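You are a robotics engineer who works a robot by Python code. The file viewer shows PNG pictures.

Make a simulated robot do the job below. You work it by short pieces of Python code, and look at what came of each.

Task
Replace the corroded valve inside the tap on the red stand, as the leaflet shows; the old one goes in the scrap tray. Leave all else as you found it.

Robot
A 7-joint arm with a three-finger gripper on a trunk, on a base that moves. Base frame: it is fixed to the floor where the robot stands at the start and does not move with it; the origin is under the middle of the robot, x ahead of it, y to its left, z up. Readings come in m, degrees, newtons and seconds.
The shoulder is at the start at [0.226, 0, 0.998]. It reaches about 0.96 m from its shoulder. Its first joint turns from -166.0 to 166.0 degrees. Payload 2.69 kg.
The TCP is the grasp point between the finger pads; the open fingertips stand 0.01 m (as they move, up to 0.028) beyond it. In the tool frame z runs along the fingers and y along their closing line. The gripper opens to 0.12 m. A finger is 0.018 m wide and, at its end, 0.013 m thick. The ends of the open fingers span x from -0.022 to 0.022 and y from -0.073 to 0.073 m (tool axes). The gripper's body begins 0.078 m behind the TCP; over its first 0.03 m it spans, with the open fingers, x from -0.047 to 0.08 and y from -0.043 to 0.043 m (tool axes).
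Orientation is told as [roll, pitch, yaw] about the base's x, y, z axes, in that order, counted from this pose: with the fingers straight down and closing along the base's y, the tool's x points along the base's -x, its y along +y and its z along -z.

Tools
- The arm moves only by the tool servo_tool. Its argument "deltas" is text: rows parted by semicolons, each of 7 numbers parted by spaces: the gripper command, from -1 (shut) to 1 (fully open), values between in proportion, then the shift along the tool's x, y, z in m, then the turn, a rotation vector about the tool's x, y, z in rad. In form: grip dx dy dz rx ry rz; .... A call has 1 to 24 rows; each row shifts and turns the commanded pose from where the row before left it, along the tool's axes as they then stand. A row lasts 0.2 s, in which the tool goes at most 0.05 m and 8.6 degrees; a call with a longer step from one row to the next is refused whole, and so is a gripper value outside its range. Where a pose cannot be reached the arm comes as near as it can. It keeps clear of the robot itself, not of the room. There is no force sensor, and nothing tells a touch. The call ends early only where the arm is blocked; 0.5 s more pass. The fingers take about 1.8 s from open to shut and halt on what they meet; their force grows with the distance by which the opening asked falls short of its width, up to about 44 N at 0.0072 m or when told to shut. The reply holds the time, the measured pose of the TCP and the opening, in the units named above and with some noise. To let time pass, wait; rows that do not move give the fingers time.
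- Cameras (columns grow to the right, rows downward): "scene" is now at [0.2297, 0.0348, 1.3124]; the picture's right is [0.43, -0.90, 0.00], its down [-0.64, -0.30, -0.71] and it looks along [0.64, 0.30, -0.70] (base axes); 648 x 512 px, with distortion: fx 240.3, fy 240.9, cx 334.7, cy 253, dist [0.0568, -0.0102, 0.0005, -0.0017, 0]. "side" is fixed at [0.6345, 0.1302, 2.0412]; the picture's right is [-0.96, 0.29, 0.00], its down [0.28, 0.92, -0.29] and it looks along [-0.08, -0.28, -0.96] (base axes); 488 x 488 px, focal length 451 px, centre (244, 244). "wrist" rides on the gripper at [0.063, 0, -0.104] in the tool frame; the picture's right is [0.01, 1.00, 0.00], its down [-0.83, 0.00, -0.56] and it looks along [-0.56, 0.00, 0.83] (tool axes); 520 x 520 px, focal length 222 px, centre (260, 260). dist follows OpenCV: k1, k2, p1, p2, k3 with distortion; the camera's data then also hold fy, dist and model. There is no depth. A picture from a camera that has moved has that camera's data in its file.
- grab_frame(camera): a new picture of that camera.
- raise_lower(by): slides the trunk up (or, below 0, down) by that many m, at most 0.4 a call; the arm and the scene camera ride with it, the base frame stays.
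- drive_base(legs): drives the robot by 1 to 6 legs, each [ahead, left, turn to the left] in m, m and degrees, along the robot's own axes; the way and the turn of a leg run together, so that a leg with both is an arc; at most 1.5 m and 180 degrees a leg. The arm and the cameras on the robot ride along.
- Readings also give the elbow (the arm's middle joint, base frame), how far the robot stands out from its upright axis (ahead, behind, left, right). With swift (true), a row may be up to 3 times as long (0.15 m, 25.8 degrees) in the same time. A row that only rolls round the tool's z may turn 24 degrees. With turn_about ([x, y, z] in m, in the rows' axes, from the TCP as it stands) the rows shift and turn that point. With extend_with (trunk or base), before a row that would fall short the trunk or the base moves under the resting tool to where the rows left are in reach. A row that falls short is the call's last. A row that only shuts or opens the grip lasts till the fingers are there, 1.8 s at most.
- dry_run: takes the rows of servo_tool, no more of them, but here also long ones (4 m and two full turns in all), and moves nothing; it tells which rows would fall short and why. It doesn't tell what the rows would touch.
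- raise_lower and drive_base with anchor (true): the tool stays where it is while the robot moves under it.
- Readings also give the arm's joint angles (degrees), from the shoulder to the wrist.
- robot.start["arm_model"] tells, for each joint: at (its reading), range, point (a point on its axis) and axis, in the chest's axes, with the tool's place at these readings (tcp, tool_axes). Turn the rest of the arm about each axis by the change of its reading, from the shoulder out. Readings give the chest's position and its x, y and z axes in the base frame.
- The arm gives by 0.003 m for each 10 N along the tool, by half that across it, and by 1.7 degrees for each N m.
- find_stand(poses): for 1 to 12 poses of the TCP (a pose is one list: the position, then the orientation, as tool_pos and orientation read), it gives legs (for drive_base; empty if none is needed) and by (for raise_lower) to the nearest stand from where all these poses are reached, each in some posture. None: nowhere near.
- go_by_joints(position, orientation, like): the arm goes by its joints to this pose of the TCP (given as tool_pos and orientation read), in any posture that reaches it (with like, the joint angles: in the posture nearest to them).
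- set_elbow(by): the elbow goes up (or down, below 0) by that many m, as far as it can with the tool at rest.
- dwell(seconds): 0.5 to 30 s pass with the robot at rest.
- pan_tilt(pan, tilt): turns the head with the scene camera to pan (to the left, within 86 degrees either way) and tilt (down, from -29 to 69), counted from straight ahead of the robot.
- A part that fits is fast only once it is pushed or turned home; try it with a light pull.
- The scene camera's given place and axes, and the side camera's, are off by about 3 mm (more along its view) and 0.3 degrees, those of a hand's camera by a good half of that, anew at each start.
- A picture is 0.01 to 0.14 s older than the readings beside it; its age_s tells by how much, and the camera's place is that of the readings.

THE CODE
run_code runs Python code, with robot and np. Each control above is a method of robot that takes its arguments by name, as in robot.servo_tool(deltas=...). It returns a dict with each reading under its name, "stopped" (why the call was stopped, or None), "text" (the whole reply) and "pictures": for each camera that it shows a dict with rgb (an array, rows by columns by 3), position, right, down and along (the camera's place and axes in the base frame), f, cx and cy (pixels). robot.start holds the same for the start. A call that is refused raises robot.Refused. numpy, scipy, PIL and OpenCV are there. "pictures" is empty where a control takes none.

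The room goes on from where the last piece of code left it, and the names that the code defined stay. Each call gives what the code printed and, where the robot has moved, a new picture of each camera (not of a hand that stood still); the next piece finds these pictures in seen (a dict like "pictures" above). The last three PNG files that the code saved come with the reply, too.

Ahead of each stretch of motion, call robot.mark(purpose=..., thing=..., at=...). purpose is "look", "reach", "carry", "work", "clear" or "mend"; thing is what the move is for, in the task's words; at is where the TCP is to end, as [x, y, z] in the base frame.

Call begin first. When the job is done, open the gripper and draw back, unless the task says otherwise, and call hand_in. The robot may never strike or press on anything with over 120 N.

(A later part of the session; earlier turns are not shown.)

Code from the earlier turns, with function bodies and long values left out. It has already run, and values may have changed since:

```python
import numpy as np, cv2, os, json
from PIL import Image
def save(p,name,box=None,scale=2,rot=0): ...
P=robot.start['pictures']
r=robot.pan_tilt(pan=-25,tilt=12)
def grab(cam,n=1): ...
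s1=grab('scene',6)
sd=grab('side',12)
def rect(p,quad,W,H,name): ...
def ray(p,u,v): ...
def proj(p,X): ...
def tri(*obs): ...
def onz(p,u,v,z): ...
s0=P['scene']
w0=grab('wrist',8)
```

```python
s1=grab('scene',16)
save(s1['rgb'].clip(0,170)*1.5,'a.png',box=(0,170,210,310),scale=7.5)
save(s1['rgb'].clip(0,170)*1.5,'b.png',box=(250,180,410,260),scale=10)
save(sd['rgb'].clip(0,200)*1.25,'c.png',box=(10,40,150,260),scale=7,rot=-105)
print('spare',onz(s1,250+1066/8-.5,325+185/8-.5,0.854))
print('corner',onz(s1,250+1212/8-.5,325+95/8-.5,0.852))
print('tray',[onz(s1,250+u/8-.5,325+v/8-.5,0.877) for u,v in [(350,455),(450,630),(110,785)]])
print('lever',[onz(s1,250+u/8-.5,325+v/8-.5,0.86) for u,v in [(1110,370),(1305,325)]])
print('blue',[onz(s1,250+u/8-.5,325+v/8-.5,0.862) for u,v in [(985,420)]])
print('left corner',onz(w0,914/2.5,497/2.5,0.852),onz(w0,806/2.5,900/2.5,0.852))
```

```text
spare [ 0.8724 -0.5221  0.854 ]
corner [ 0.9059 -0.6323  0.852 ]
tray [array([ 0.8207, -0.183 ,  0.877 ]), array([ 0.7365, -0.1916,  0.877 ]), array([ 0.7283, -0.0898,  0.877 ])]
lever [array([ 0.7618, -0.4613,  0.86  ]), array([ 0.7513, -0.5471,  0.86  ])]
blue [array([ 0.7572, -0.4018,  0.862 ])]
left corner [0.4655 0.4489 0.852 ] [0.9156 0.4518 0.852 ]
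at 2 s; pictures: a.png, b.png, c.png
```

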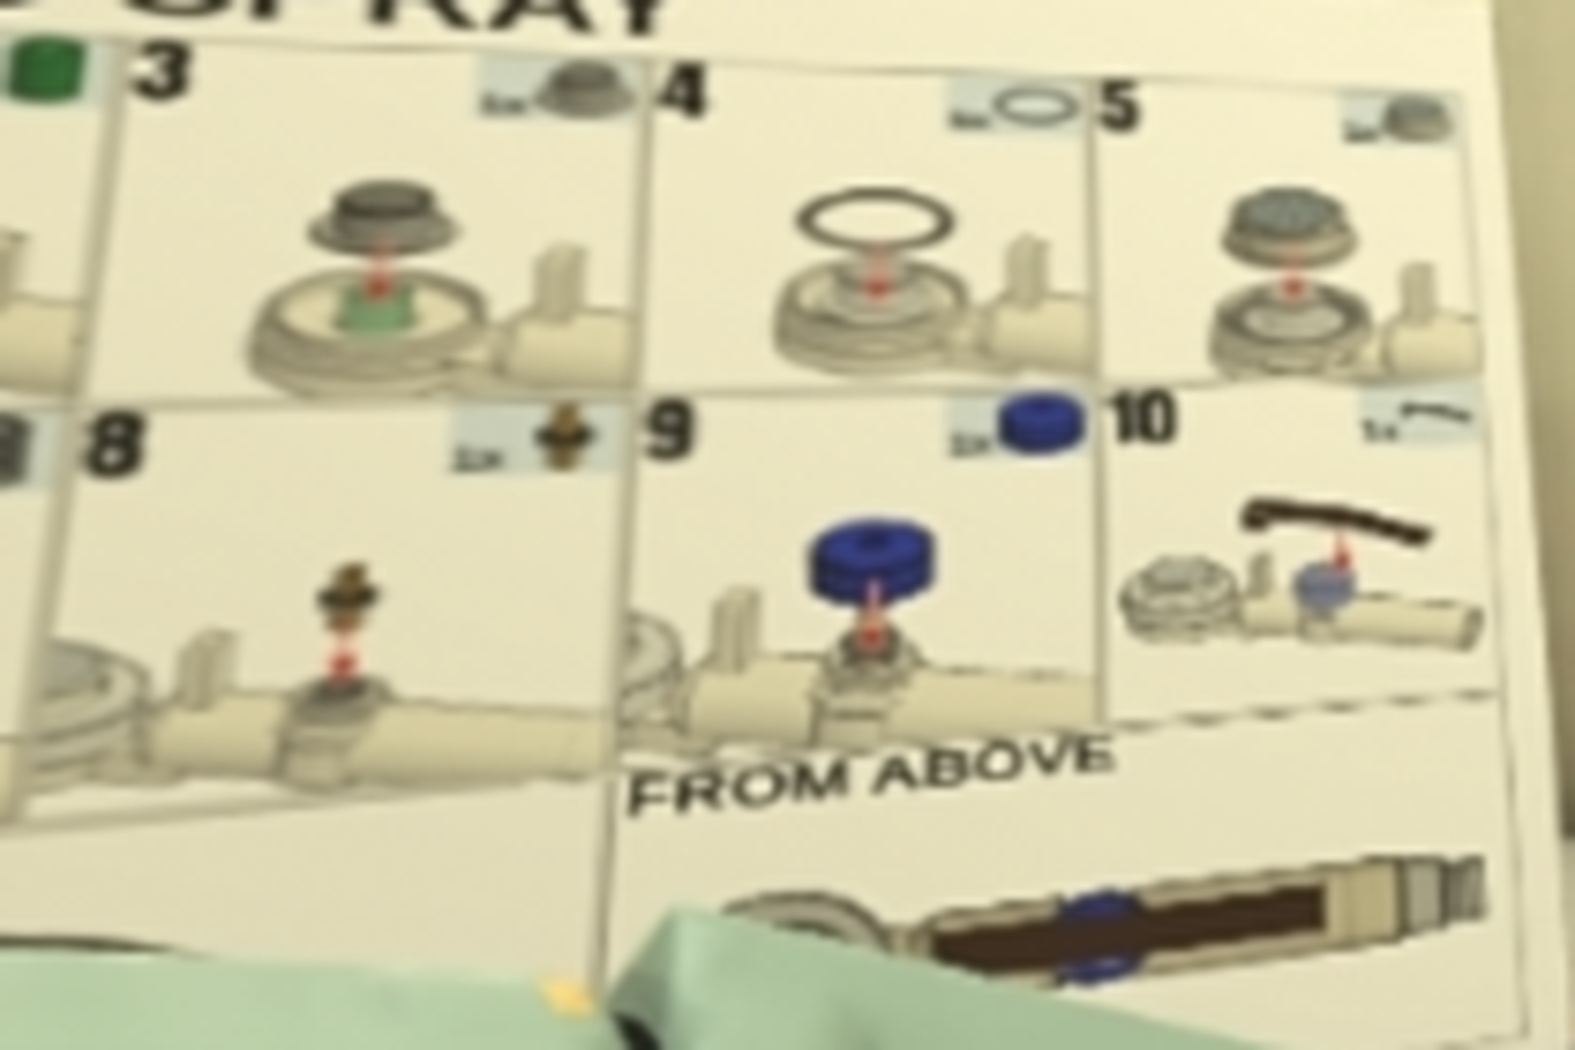

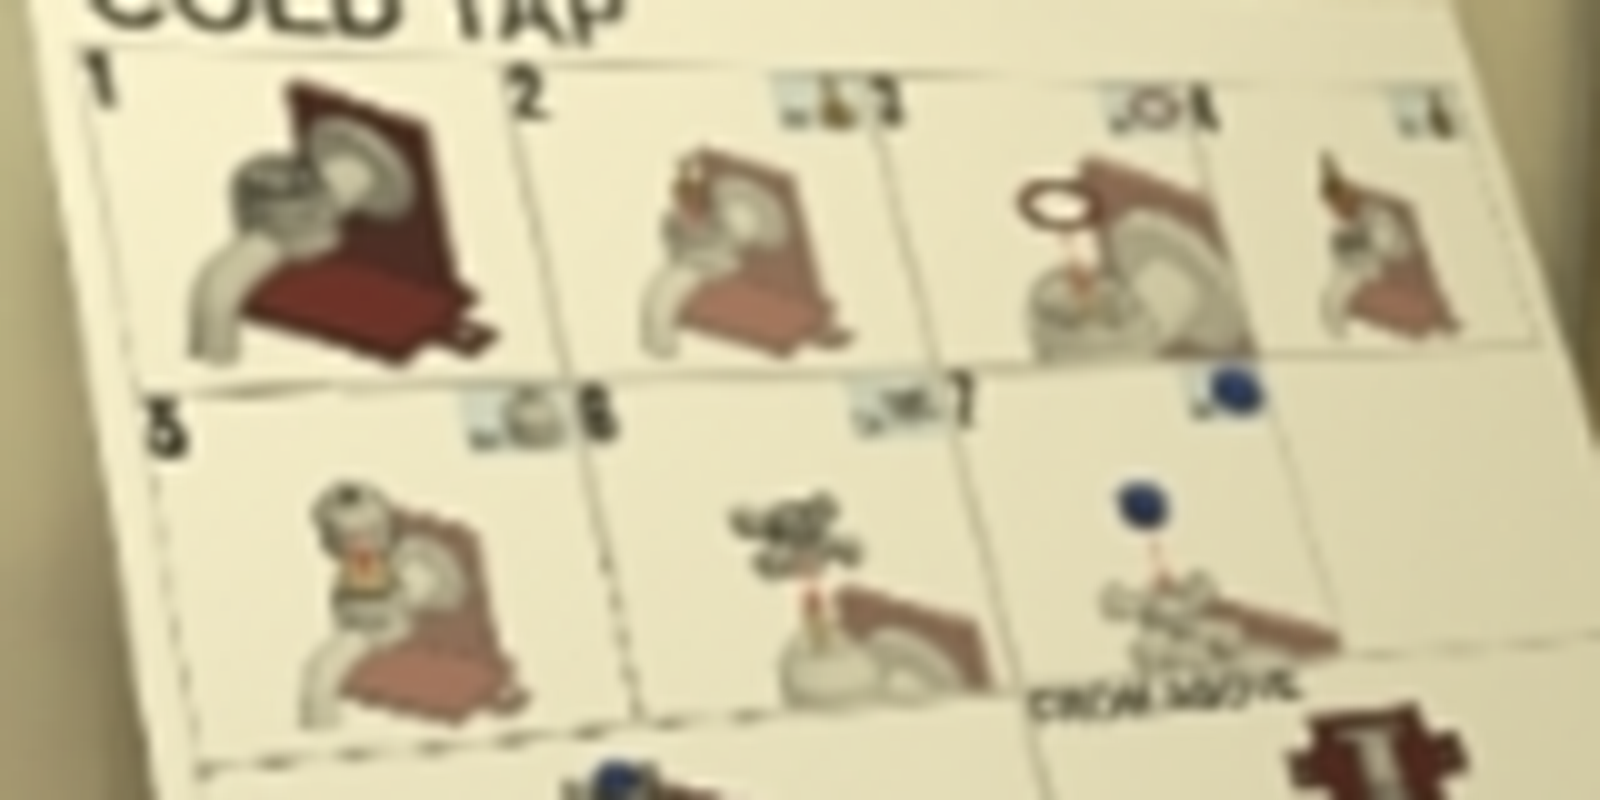

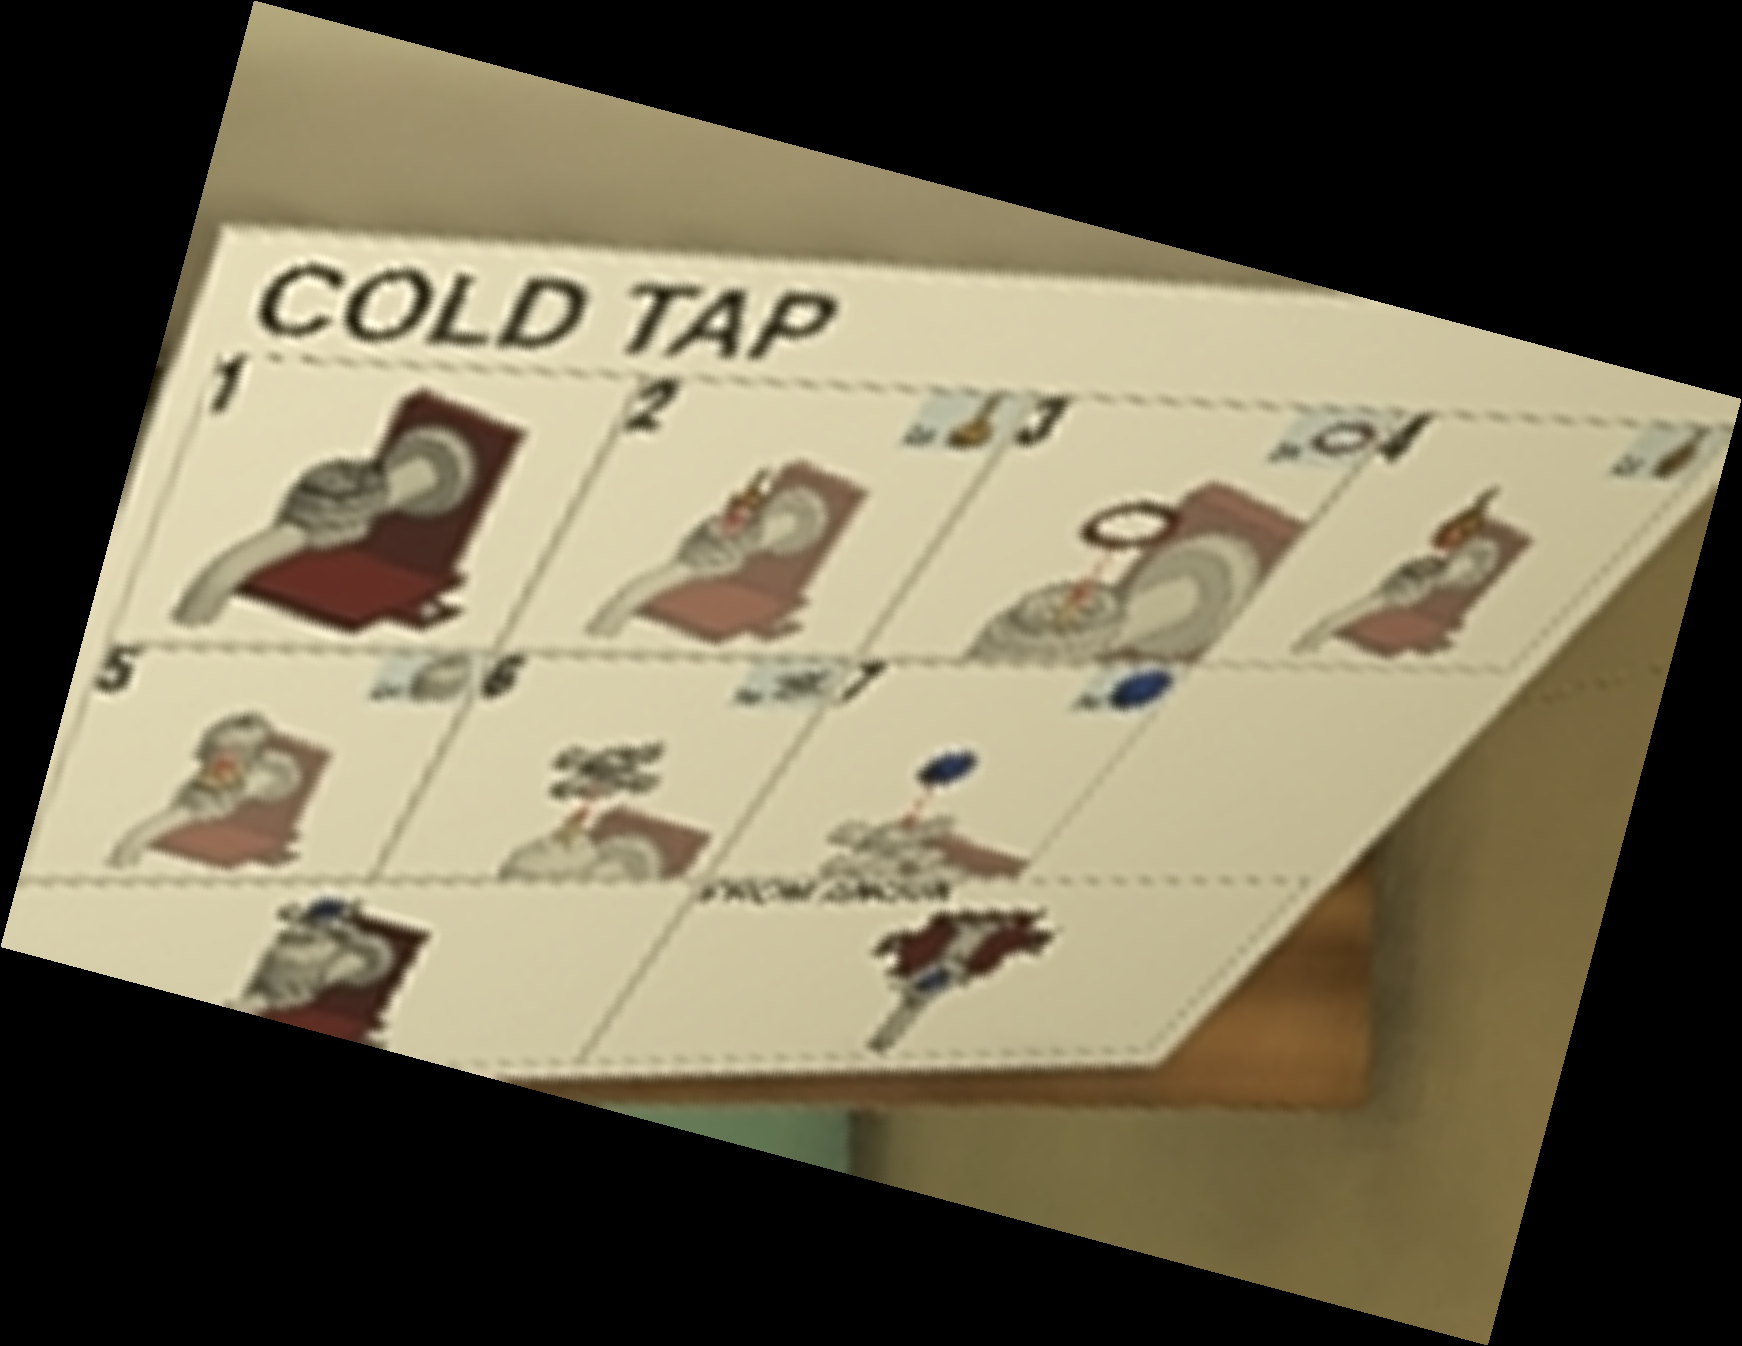

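```python
from scipy.spatial.transform import Rotation as Rot, Slerp
R0=np.diag([-1.,1,-1])
def Rof(o): return Rot.from_euler('xyz',o,degrees=True).as_matrix()@R0
def oof(R): return Rot.from_matrix(R@R0).as_euler('xyz',degrees=True)
class S: pass
S.p=np.array(robot.start['tool_pos'],float); S.R=Rof(robot.start['orientation']); S.g=1.0; S.last=robot.start; S.log=[]
def gcmd(gap): return float(np.clip(gap/0.06-1,-1,1))
def rows_from(poses,p=None,R=None):
    p=S.p if p is None else p; R=S.R if R is None else R
    out=[]
    for q,Q,g in poses:
        d=R.T@(q-p); rv=Rot.from_matrix(R.T@Q).as_rotvec()
        out.append("%.4f %.6f %.6f %.6f %.6f %.6f %.6f"%(g,*d,*rv)); p,R=q,Q
    return out
def plan(wps,v=0.035,w=7.0,blend=0.02,g0=None,nmin=1,ease=True):
    # wps: list of (pos, ori or None, gap or None); smooth path with rounded corners
    P=[S.p.copy()];Rs=[S.R.copy()];G=[S.g if g0 is None else g0]
    for wp in wps:
        pos,o,gap=(list(wp)+[None,None])[:3]
        P.append(np.array(pos,float));Rs.append(Rs[-1] if o is None else Rof(o));G.append(G[-1] if gap is None else gcmd(gap))
    P=np.array(P)
    T=[0]
    for i in range(1,len(P)):
        a=np.degrees(Rot.from_matrix(Rs[i-1].T@Rs[i]).magnitude())
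        T.append(T[-1]+max(np.linalg.norm(P[i]-P[i-1])/v,a/w,1e-3))
    T=np.array(T);sl=Slerp(T,Rot.from_matrix(np.array(Rs)))
    def pos(t):
        q=np.array([np.interp(t,T,P[:,k]) for k in range(3)])
        for i in range(1,len(P)-1):
            h=min(blend/v,(T[i]-T[i-1])/2,(T[i+1]-T[i])/2)
            if abs(t-T[i])<h:
                a=np.array([np.interp(T[i]-h,T,P[:,k]) for k in range(3)]);b=np.array([np.interp(T[i]+h,T,P[:,k]) for k in range(3)])
                s=(t-T[i]+h)/(2*h);q=(1-s)**2*a+2*s*(1-s)*P[i]+s*s*b
        return q
    n=max(nmin,int(np.ceil(T[-1]))+(2 if ease and T[-1]>1.5 else 0))
    wts=np.ones(n)
    if ease and n>=4: wts[0]=wts[-1]=0.35;wts[1]=wts[-2]=0.75
    elif ease and n==3: wts[0]=wts[-1]=0.6
    ts=np.minimum(np.cumsum(wts)/wts.sum()*T[-1],T[-1])
    return [(pos(t),sl(t).as_matrix(),float(np.interp(t,T,G))) for t in ts]
def rep(r):
    print('t',r['time'],'pos',r['tool_pos'],'ori',r['orientation'],'gap',r['finger_gap'],'| err mm',((np.array(r['tool_pos'])-S.p)*1000).round(1),'| elbow',r['elbow'],'q',r['joint angles'],'chest z',r['chest position'][2],'STOP' if r['stopped'] else '',r['stopped'] or '')
def run(poses,**kw):
    for i in range(0,len(poses),24):
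        ch=poses[i:i+24]
        r=robot.servo_tool(deltas='; '.join(rows_from(ch)),**kw)
        S.p,S.R,S.g=ch[-1][0].copy(),ch[-1][1].copy(),ch[-1][2];S.last=r;S.log.append({k:v for k,v in r.items() if k!='pictures'})
        rep(r)
        if r['stopped']:
            print(r['text']);raise RuntimeError('stopped')
    return r
def go(wps,**kw): return run(plan(wps,**kw))
def dry(poses):
    r=robot.dry_run(deltas='; '.join(rows_from(poses)));print(r['text']);return r
def grip(gap,n=1):
    return run([(S.p.copy(),S.R.copy(),gcmd(gap))]*n)
pl=plan([([0.55,0.19,1.075],[0,0,0],0.06),([0.604,0.172,1.06],None,0.05)])
print(len(pl));r=dry(pl);print(r.keys())
```

```text
9
every row is in reach
dict_keys(['stopped', 'text', 'every row is in reach', 'pictures'])
at 2 s; pictures: scene, wrist, side
```

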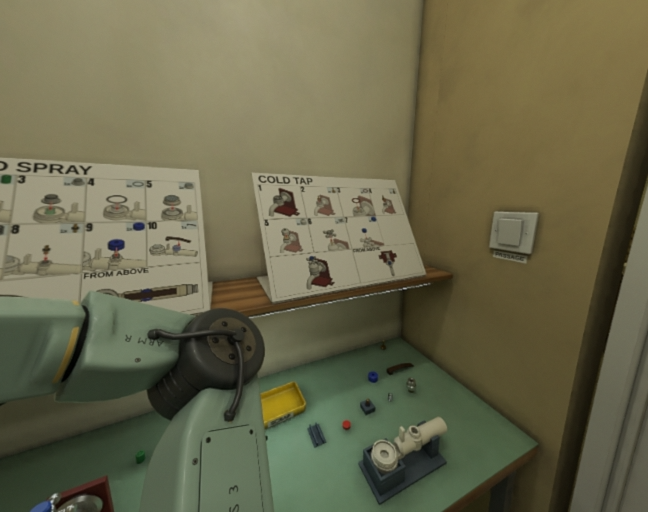

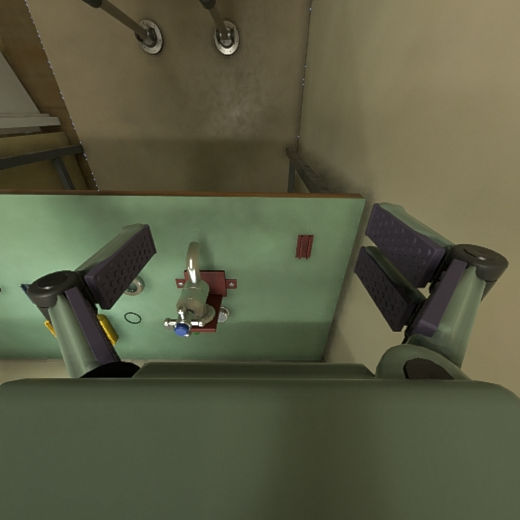

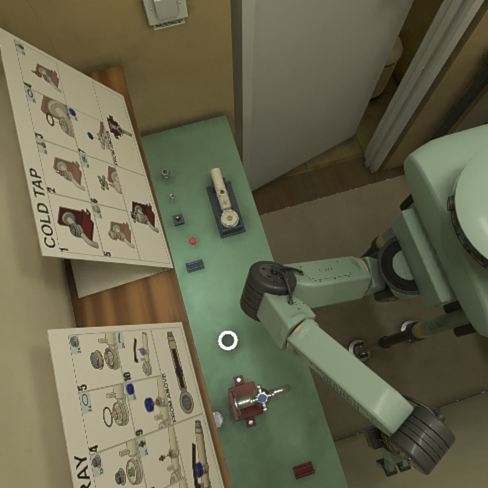

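```python
robot.mark(purpose="look", thing="tap on the red stand", at=[0.4117,0.2787,1.1013])
robot.pan_tilt(pan=8,tilt=42)
sA=grab('scene',6)
robot.mark(purpose="reach", thing="blue cap of the tap", at=[0.545,0.20,1.055])
go([([0.545,0.20,1.055],[0,0,0],0.06)])
w1=grab('wrist',6);sB=grab('scene',6)
def show(p,name,X=None,half=60,scale=None,box=None,gain=1.3,marks=None,grid=True):
    if box is None:
        u,v=proj(p,X);box=(int(u-half),int(v-half),int(u+half),int(v+half))
    if scale is None: scale=int(1200/(box[2]-box[0]))
    im=Image.fromarray(np.clip(p['rgb']*gain,0,255).astype(np.uint8)).crop(box)
    im=np.array(im.resize((im.width*scale,im.height*scale),Image.BICUBIC))
    def c(u,v): return (int(round((u-box[0]+.5)*scale-.5)),int(round((v-box[1]+.5)*scale-.5)))
    if grid:
        for u in range((box[0]//10+1)*10,box[2],10):
            x=c(u,0)[0];cv2.line(im,(x,0),(x,10),(255,255,0),1);cv2.putText(im,str(u),(x-14,24),0,0.42,(255,255,0),1)
        for v in range((box[1]//10+1)*10,box[3],10):
            y=c(0,v)[1];cv2.line(im,(0,y),(10,y),(255,255,0),1);cv2.putText(im,str(v),(12,y+5),0,0.42,(255,255,0),1)
    for m in marks or []:
        uv=np.atleast_2d(proj(p,m))
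        if len(uv)==1: cv2.drawMarker(im,c(*uv[0]),(255,0,255),cv2.MARKER_CROSS,14,1)
        else: cv2.polylines(im,[np.array([c(*q) for q in uv])],False,(255,0,255),1,cv2.LINE_AA)
    Image.fromarray(im).save(name);print(name,'box',box,'scale',scale)
def circ(c,r,n=48):
    t=np.linspace(0,2*np.pi,n+1);return np.array(c)+r*np.stack([np.cos(t),np.sin(t),0*t],1)
show(w1,'a.png',[0.604,0.172,0.97],half=85)
show(sB,'b.png',[0.604,0.172,0.97],half=60)
```

```text
t 4.7 pos [0.5448, 0.2011, 1.055] ori [-0.1, 0.1, 0.0] gap 0.0597 | err mm [-0.2  1.1  0. ] | elbow [0.5304, -0.1307, 1.1464] q [28.5, 111.1, -58.0, 108.7, -57.6, 110.8, -87.6] chest z 0.9982  
a.png box (147, 171, 317, 341) scale 7
b.png box (224, 193, 344, 313) scale 10
at 5 s; pictures: scene, wrist, side, a.png, b.png
```

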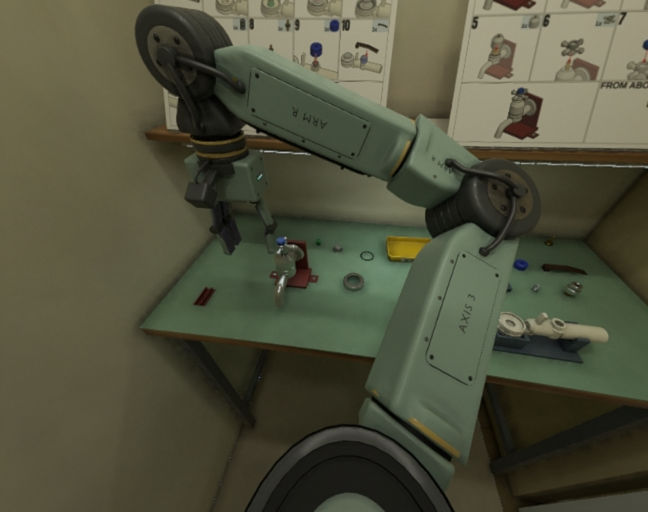

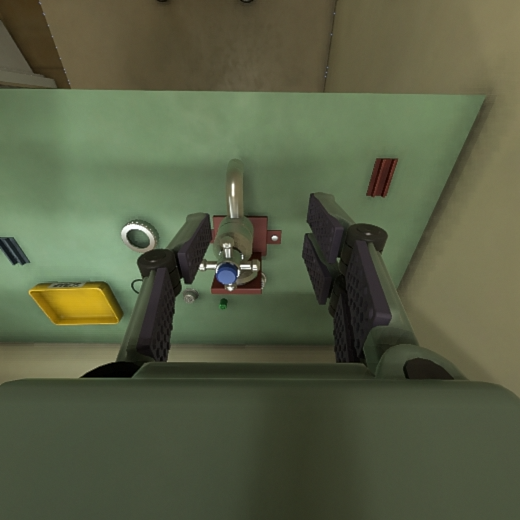

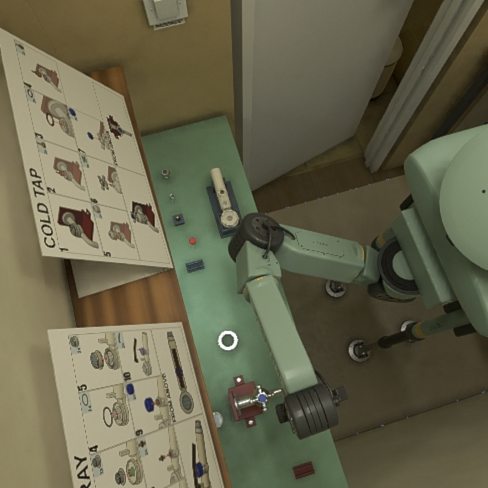

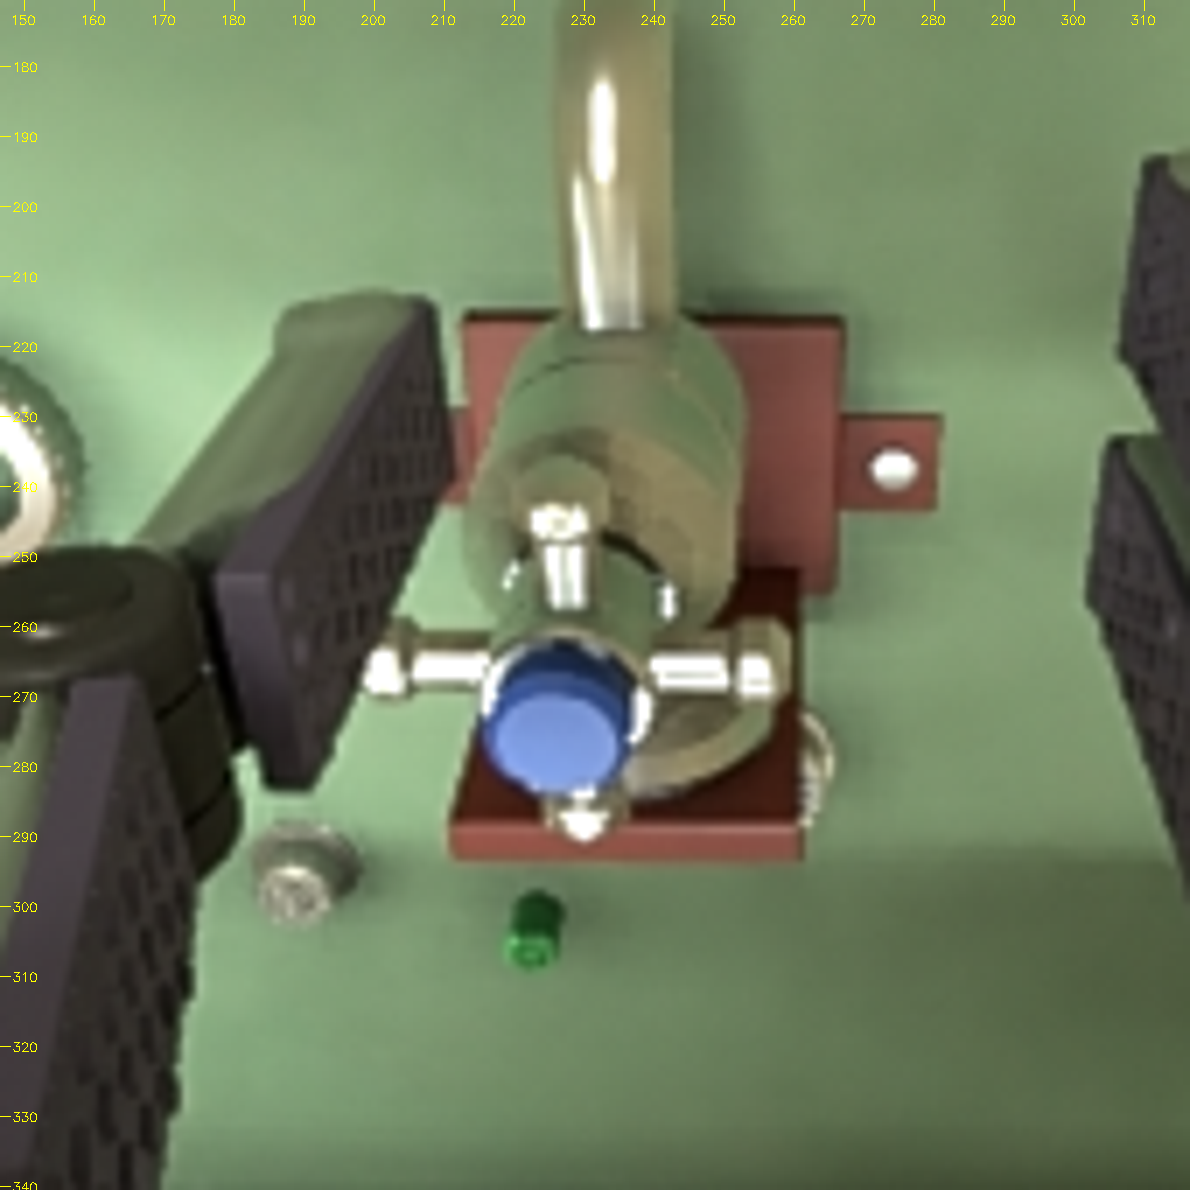

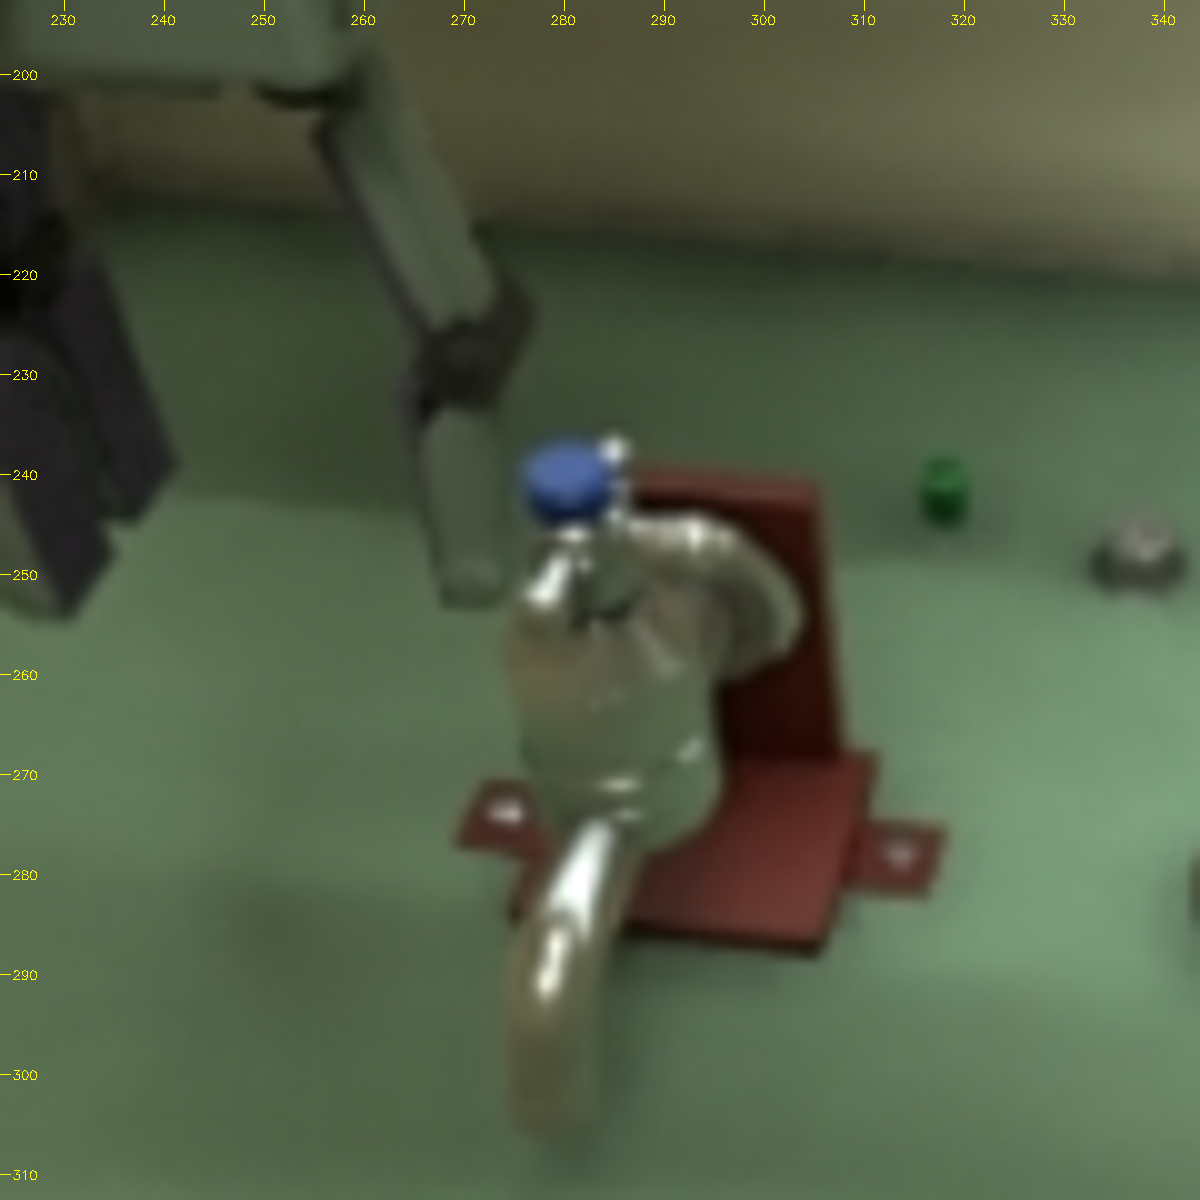

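```python
def tool_of(r): return np.array(r['tool_pos']),Rof(r['orientation'])
def grabw(n=6):
    rs=[robot.grab_frame(camera='wrist') for i in range(n)]
    ps=[r['pictures']['wrist'] for r in rs]
    p=dict(ps[-1]);p['rgb']=np.mean([q['rgb'].astype(float) for q in ps],axis=0)
    for k in ['position','right','down','along']: p[k]=np.mean([q[k] for q in ps],axis=0)
    if 'tool_pos' in rs[0]:
        p['tp']=np.mean([r['tool_pos'] for r in rs],axis=0);p['ori']=np.mean([r['orientation'] for r in rs],axis=0);p['gap']=np.mean([r['finger_gap'] for r in rs])
    else:
        p['tp']=np.array(S.last['tool_pos']);p['ori']=np.array(S.last['orientation']);p['gap']=S.last['finger_gap']
    return p
r=robot.grab_frame(camera='wrist');print(r['text']);print(r.keys())
w1=grabw(8);print({k:v for k,v in w1.items() if k!='rgb'})
def totool(p,X): return Rof(p['ori']).T@(np.array(X)-p['tp'])
print('cam in tool',totool(w1,w1['position']),[Rof(w1['ori']).T@w1[k] for k in ['right','down','along']])
def ony_tool(p,u,v,y):
    o,d=ray(p,u,v);o=totool(p,o);d=Rof(p['ori']).T@d
    return (o+d*(y-o[1])/d[1]).round(4)
show(w1,'a.png',box=(165,195,245,295),gain=2.0,scale=12)
show(w1,'b.png',box=(290,180,390,320),gain=2.0,scale=9)
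print(tri((w1,225.7,275.7),(w0,100+568/7-.5,220+783/7-.5),(sB,280.3,239.6),(sd,787/3-.33,1194/3-.33)))
print(tri((w1,225.7,275.7),(w0,100+568/7-.5,220+783/7-.5)))
print(tri((w1,225.7,275.7),(sd,787/3-.33,1194/3-.33)))
```

```text
taken
dict_keys(['stopped', 'text', 'taken', 'pictures'])
{'position': array([0.4807, 0.1994, 1.16  ]), 'right': array([-0.0057,  1.    , -0.0027]), 'down': array([0.8316, 0.0063, 0.5554]), 'along': array([ 0.5554,  0.0009, -0.8316]), 'f': 221.9, 'cx': 260.0, 'cy': 260.0, 'age_s': 0.02, 'tp': array([0.5448, 0.2011, 1.055 ]), 'ori': array([-0.1,  0.1,  0. ]), 'gap': 0.0597}
cam in tool [ 0.06428316 -0.00188306 -0.10488484] [array([5.69527893e-03, 1.00000321e+00, 9.64611766e-04]), array([-0.83062938,  0.0053281 , -0.55686072]), array([-0.55685057,  0.00234972,  0.83062654])]
a.png box (165, 195, 245, 295) scale 12
b.png box (290, 180, 390, 320) scale 9
(array([0.603 , 0.1713, 1.0063]), [0.003, 0.0027, 0.0035, 0.0035])
(array([0.5986, 0.1702, 1.0084]), [0.0001, 0.0001])
(array([0.6056, 0.1705, 1.0001]), [0.0022, 0.0022])
at 5 s; pictures: a.png, b.png
```

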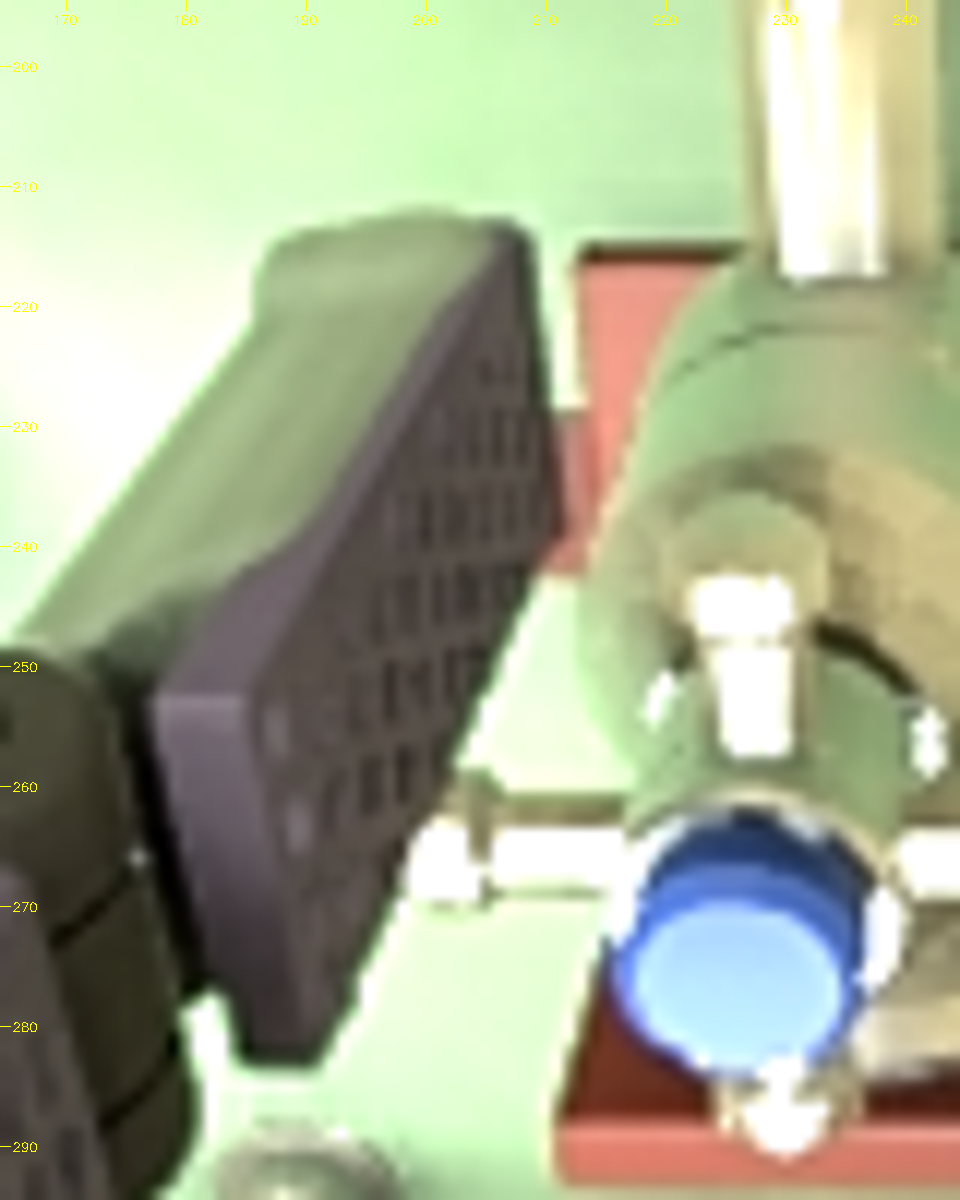

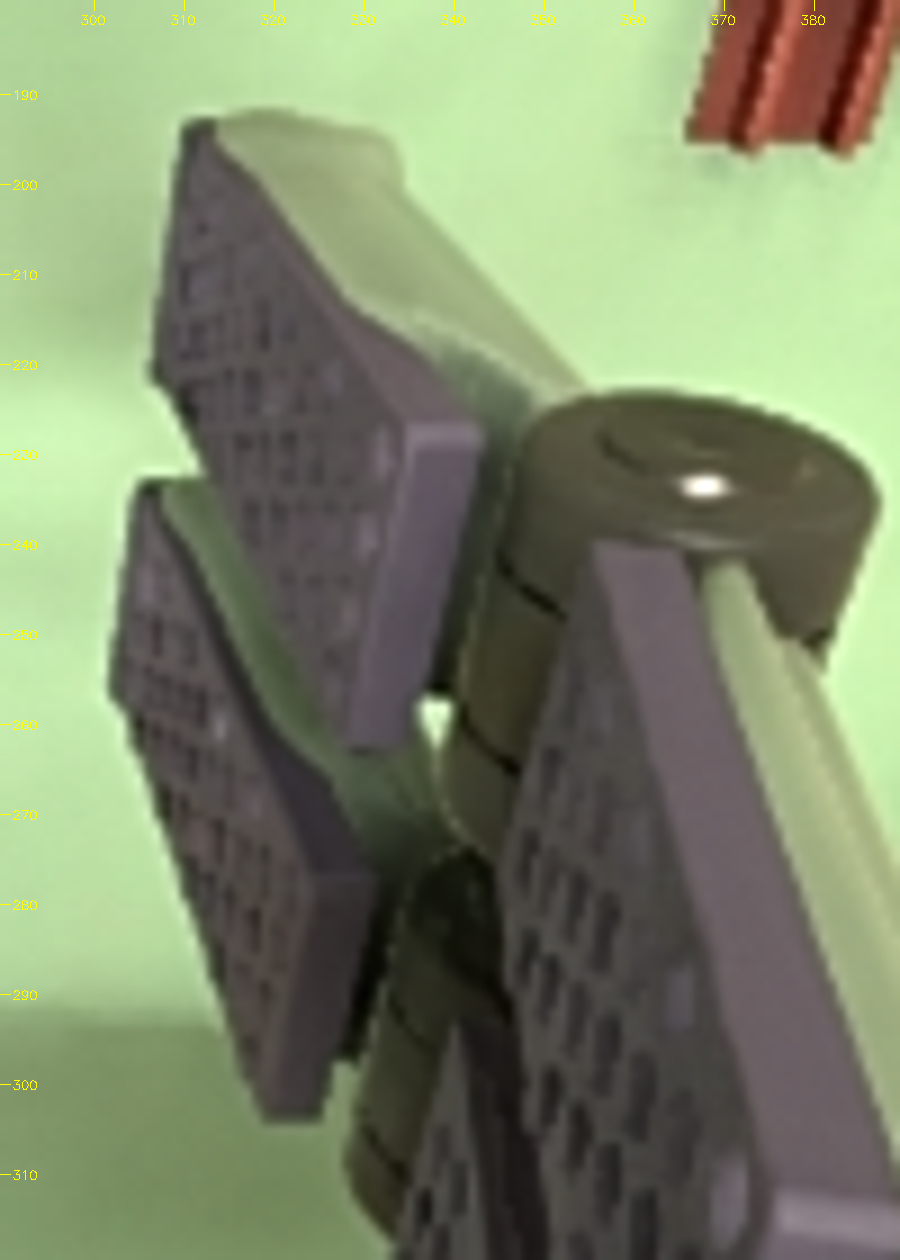

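```python
from scipy.optimize import least_squares
# (x, side, tip?, u, v)
c1=[(.009,-1,1,208.7,213.5),(-.009,-1,1,211.6,238.9),(.009,-1,0,185.0,252.6),(-.009,-1,0,191.2,283.4),(.022,1,1,309.9,193.1),(.004,1,1,306.2,221.8),(.022,1,0,335.3,226.8),(.004,1,0,328.2,262.9),(-.004,1,1,304.7,233.1),(-.022,1,1,301.4,256.8),(-.004,1,0,324.6,276.8),(-.022,1,0,319.0,304.0)]
c0=[(.009,-1,1,148,224.4),(-.009,-1,1,156,252),(-.009,-1,0,108.4,308.4),(.022,1,1,374.4,204),(.004,1,1,365.2,233.2),(-.004,1,1,360.4,247.2),(-.022,1,1,354,270.8),(-.022,1,0,393.2,330)]
Rt=Rof([0,0,0]);Rc0=np.array([Rt.T@robot.start['pictures']['wrist'][k] for k in ['right','down','along']])
print(Rc0, Rt.T@(robot.start['pictures']['wrist']['position']-np.array(robot.start['tool_pos'])))
def res(q,fixrot=False):
    c=q[:3];Rc=Rot.from_rotvec(q[3:6]).as_matrix()@Rc0;out=[]
    for cs,gap,zt in [(c1,.0597,q[6]),(c0,.1201,q[8])]:
        for x,s,t,u,v in cs:
            X=np.array([x,s*gap/2,zt-(0 if t else q[7])]);k=Rc@(X-c)
            out+=[260+221.9*k[0]/k[2]-u,260+221.9*k[1]/k[2]-v]
    out+=list(q[3:6]/0.003*0.5)+[(q[8]-0.010)/0.0005*0.5]+list((c-[0.063,-0.0015,-0.1045])/0.002*0.5)
    return np.array(out)
f=least_squares(res,[.063,0,-.104,0,0,0,.025,.04,.01],x_scale=0.001);print(f.x.round(5),f.fun.round(1))
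show(w0,'a.png',box=(75,210,175,320),gain=2.0,scale=10)
show(w0,'b.png',box=(345,190,465,340),gain=2.0,scale=8)
```

```text
[[ 5.300e-03  1.000e+00 -1.000e-04]
 [-8.308e-01  4.300e-03 -5.565e-01]
 [-5.565e-01  3.000e-03  8.308e-01]] [ 0.063  -0.0015 -0.1045]
[ 0.05781 -0.00038 -0.1018  -0.01566 -0.01002  0.00307  0.02527  0.04624
  0.00983] [-0.5 -0.8 -0.2  0.6  2.6 -0.1  2.7  2.1  0.8 -1.1  0.4 -0.3 -1.4 -1.3
 -2.3  0.5  0.3  0.2  0.3  0.5 -1.7  1.  -2.1  2.3 -1.5 -1.8 -1.3 -0.6
  1.9  0.9  0.9 -2.7  0.5 -0.2  1.5 -1.6  0.3  0.1 -1.2  1.5 -2.6 -1.7
  0.5 -0.2 -1.3  0.3  0.7]
a.png box (75, 210, 175, 320) scale 10
b.png box (345, 190, 465, 340) scale 8
at 5 s; pictures: a.png, b.png
```

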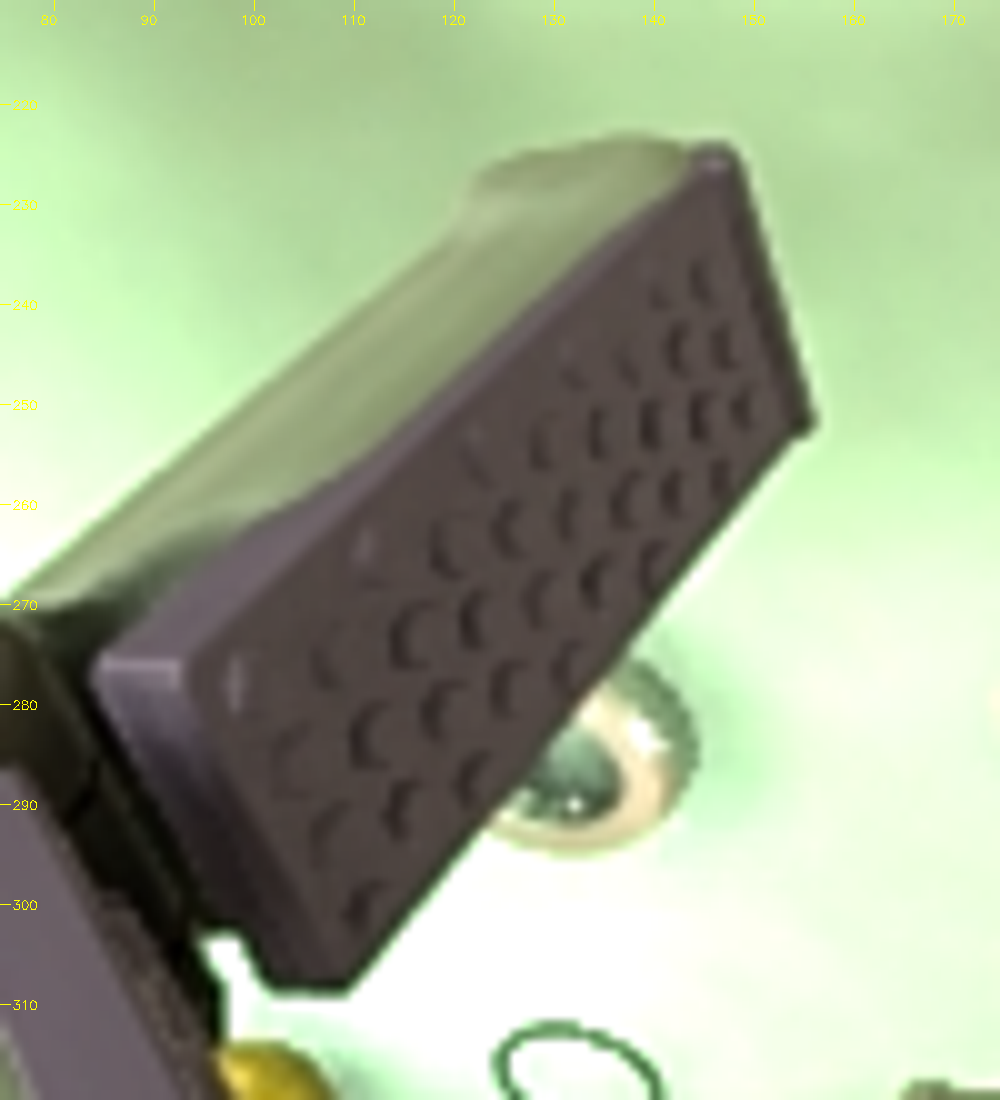

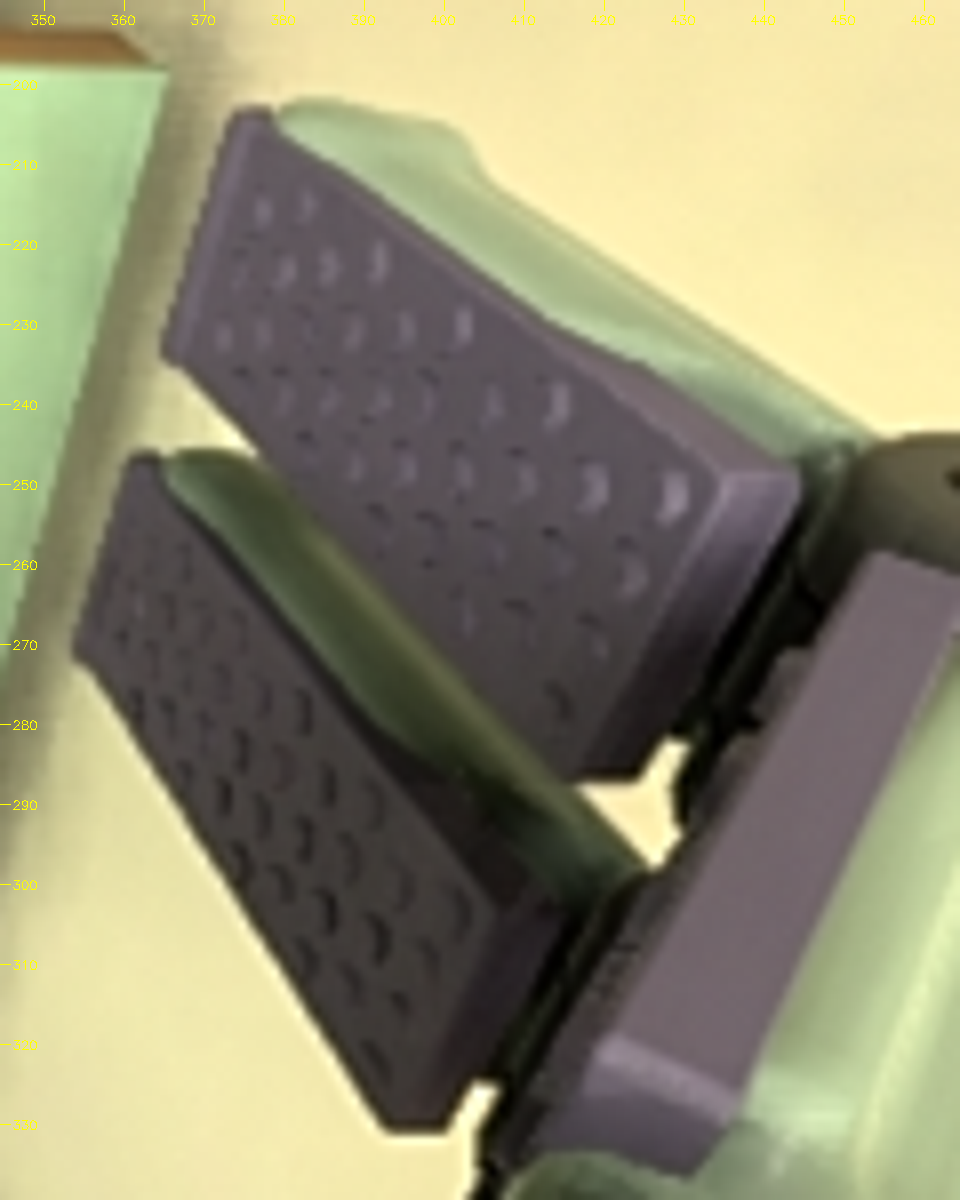

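```python
c0=[(.009,-1,1,148.2,224.2),(-.009,-1,1,156.2,251.8),(.009,-1,0,93,275.2),(-.009,-1,0,109.3,309),(.022,1,1,373.6,203),(.004,1,1,364.5,234.3),(-.004,1,1,360.4,246.3),(-.022,1,1,353.4,271.5),(-.022,1,0,392.7,331),(.022,1,0,434.5,248.7),(.004,1,0,416.7,287),(-.004,1,0,406.7,302.5)]
def res(q):
    c=q[:3];Rc=Rot.from_rotvec(q[3:6]).as_matrix()@Rc0;out=[]
    hw,pc,et,eb=q[9:13]
    for cs,gap,zt in [(c1,.0597,q[6]),(c0,.1201,q[8])]:
        for x,s,t,u,v in cs:
            xx=np.sign(x)*hw if s<0 else np.sign(x)*(pc+(hw if abs(x)>.01 else -hw))
            X=np.array([xx,s*(gap/2+(et if t else eb)),zt-(0 if t else q[7])]);k=Rc@(X-c)
            out+=[260+221.9*k[0]/k[2]-u,260+221.9*k[1]/k[2]-v]
    out+=list(q[3:6]/0.002*0.5)+[(q[8]-0.010)/0.0005*0.5]+list((c-[0.0635,-0.0017,-0.1047])/0.002*0.5)
    return np.array(out)
f=least_squares(res,[.063,0,-.104,0,0,0,.025,.04,.01,.009,.013,0,0],x_scale=0.001);print(f.x.round(5),f.fun.round(1))
for cs,gap in [(c1,.0597),(c0,.1201)]:
  for x,s,t,u,v in cs:
    d=Rc0.T@np.array([(u-260)/221.9,(v-260)/221.9,1]);o=np.array([0.063,0,-0.104]);print(x,s,t,((o+d*(s*gap/2-o[1])/d[1])*1000).round(1))
```

```text
[ 0.06128  0.00081 -0.10301 -0.00154 -0.00137  0.00275  0.02677  0.04596
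  0.00989  0.00892  0.0131   0.00051  0.00247] [ 0.1 -0.1  0.4  0.1 -0.5  0.1 -0.1  0.3  0.1 -0.1  0.  -0.5  0.3  0.1
 -0.3 -0.3 -0.1  0.1  0.2 -0.5  0.2  0.2 -0.1 -0.1  0.1  0.4  0.2  0.3
 -0.5  0.4  0.5 -0.2  0.2  0.3  0.1 -0.3  0.3  0.4 -0.  -0.4 -0.2 -0.3
  0.8 -0.4 -1.6  0.2  0.4  0.1 -0.4 -0.3  0.7 -0.1 -0.6  0.6  0.4]
0.009 -1 1 [ 13.  -29.8  19.5]
-0.009 -1 1 [ -3.3 -29.8  18.4]
0.009 -1 0 [ 15.7 -29.8 -28.3]
-0.009 -1 0 [  0.1 -29.8 -28.8]
0.022 1 1 [22.8 29.8 27.6]
0.004 1 1 [ 4.5 29.8 27.4]
0.022 1 0 [ 25.4  29.9 -24.2]
0.004 1 0 [  8.6  29.8 -24.8]
-0.004 1 1 [-3.6 29.8 27.5]
-0.022 1 1 [-22.6  29.8  28.1]
-0.004 1 0 [  0.4  29.8 -24.1]
-0.022 1 0 [-16.7  29.8 -24.3]
0.009 -1 1 [ 12.1 -60.    6.2]
-0.009 -1 1 [ -5.2 -60.    6. ]
0.009 -1 0 [ 13.5 -60.  -40.5]
-0.009 -1 0 [ -3.1 -60.  -41. ]
0.022 1 1 [23.2 60.   9.8]
0.004 1 1 [ 4.9 60.   9.5]
-0.004 1 1 [-3.3 60.  10.1]
-0.022 1 1 [-21.6  60.    9.5]
-0.022 1 0 [-18.7  60.  -38.9]
0.022 1 0 [ 24.2  60.  -38.6]
0.004 1 0 [  7.7  60.  -39.4]
-0.004 1 0 [ -1.3  60.  -38.6]
at 5 s; pictures: none, as the robot has not moved
```

```python
for i in range(4):
    q=robot.grab_frame(camera='wrist')['pictures']['wrist'];print(q['position'],q['along'],q['right'])
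CFIT=f.x[:3].copy();RCF=Rot.from_rotvec(f.x[3:6]).as_matrix()@Rc0
CNOM=np.array([0.063,0,-0.104])
def fixw(p):
    p=dict(p)
    if 'raw' in p: return p
    Rw=np.array([p['right'],p['down'],p['along']],float)  # rows: cam axes in world
    R=Rw.T@Rc0;U,_,V=np.linalg.svd(R);R=U@V
    p['raw']=np.array(p['position']);p['R']=R;p['tcp']=p['raw']-R@CNOM
    p['position']=p['tcp']+R@CFIT
    p['right'],p['down'],p['along']=(RCF@R.T)
    p['rgb']=p['rgb'].astype(float)
    return p
def gw(n=6):
    p=fixw(grab('wrist',n));p['gap']=S.last['finger_gap'];p['cmd']=S.p.copy()
    print('tcp(cam)',p['tcp'].round(4),'minus cmd mm',((p['tcp']-S.p)*1000).round(1),'ori',oof(p['R']).round(2));return p
W0=fixw(w0);W1=gw(8)
print(W0['tcp'])
def ztip(gap): return 0.028-0.055+np.sqrt(0.055**2-(gap/2-0.0193)**2)
print([ (g,round(ztip(g),4)) for g in [0,.006,.02,.04,.06,.12]])
print('cap',tri((W1,225.7,275.7),(W0,100+568/7-.5,220+783/7-.5)))
print('boltL',tri((W1,274.3,237.3),(W0,100+921/7-.5,220+452/7-.5)))
print('tab corner',tri((W1,281.3,229.8),(W0,100+959/7-.5,220+415/7-.5)))
print('plate top',tri((W1,261.3,293.2),(W0,100+810/7-.5,220+783/7-.5)))
print('rack',tri((W1,365.8,195.3),(W0,100+1369/7-.5,220+263/7-.5)))
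show(W0,'a.png',box=(160,290,220,345),gain=1.3,scale=18)
```

```text
[0.4807 0.1994 1.16  ] [ 0.5554  0.0009 -0.8316] [-0.0057  1.     -0.0027]
[0.4807 0.1994 1.16  ] [ 0.5554  0.0009 -0.8316] [-0.0057  1.     -0.0027]
[0.4807 0.1994 1.16  ] [ 0.5554  0.0009 -0.8316] [-0.0057  1.     -0.0027]
[0.4807 0.1994 1.16  ] [ 0.5554  0.0009 -0.8316] [-0.0057  1.     -0.0027]
tcp(cam) [0.5436 0.1991 1.0559] minus cmd mm [-1.4 -0.9  0.9] ori [-0.16  0.08  0.03]
[0.4117     0.27720895 1.1018    ]
[(0, np.float64(0.0245)), (0.006, np.float64(0.0255)), (0.02, np.float64(0.0272)), (0.04, np.float64(0.028)), (0.06, np.float64(0.0269)), (0.12, np.float64(0.01))]
cap (array([0.6008, 0.1713, 1.0065]), [0.0003, 0.0003])
boltL (array([0.6399, 0.2222, 0.8597]), [0.0002, 0.0002])
tab corner (array([0.6301, 0.2329, 0.8544]), [0.0001, 0.0001])
plate top (array([0.6693, 0.2027, 0.9524]), [0.0002, 0.0002])
rack (array([0.5761, 0.3454, 0.8558]), [0.0002, 0.0002])
a.png box (160, 290, 220, 345) scale 18
at 5 s; pictures: a.png
```

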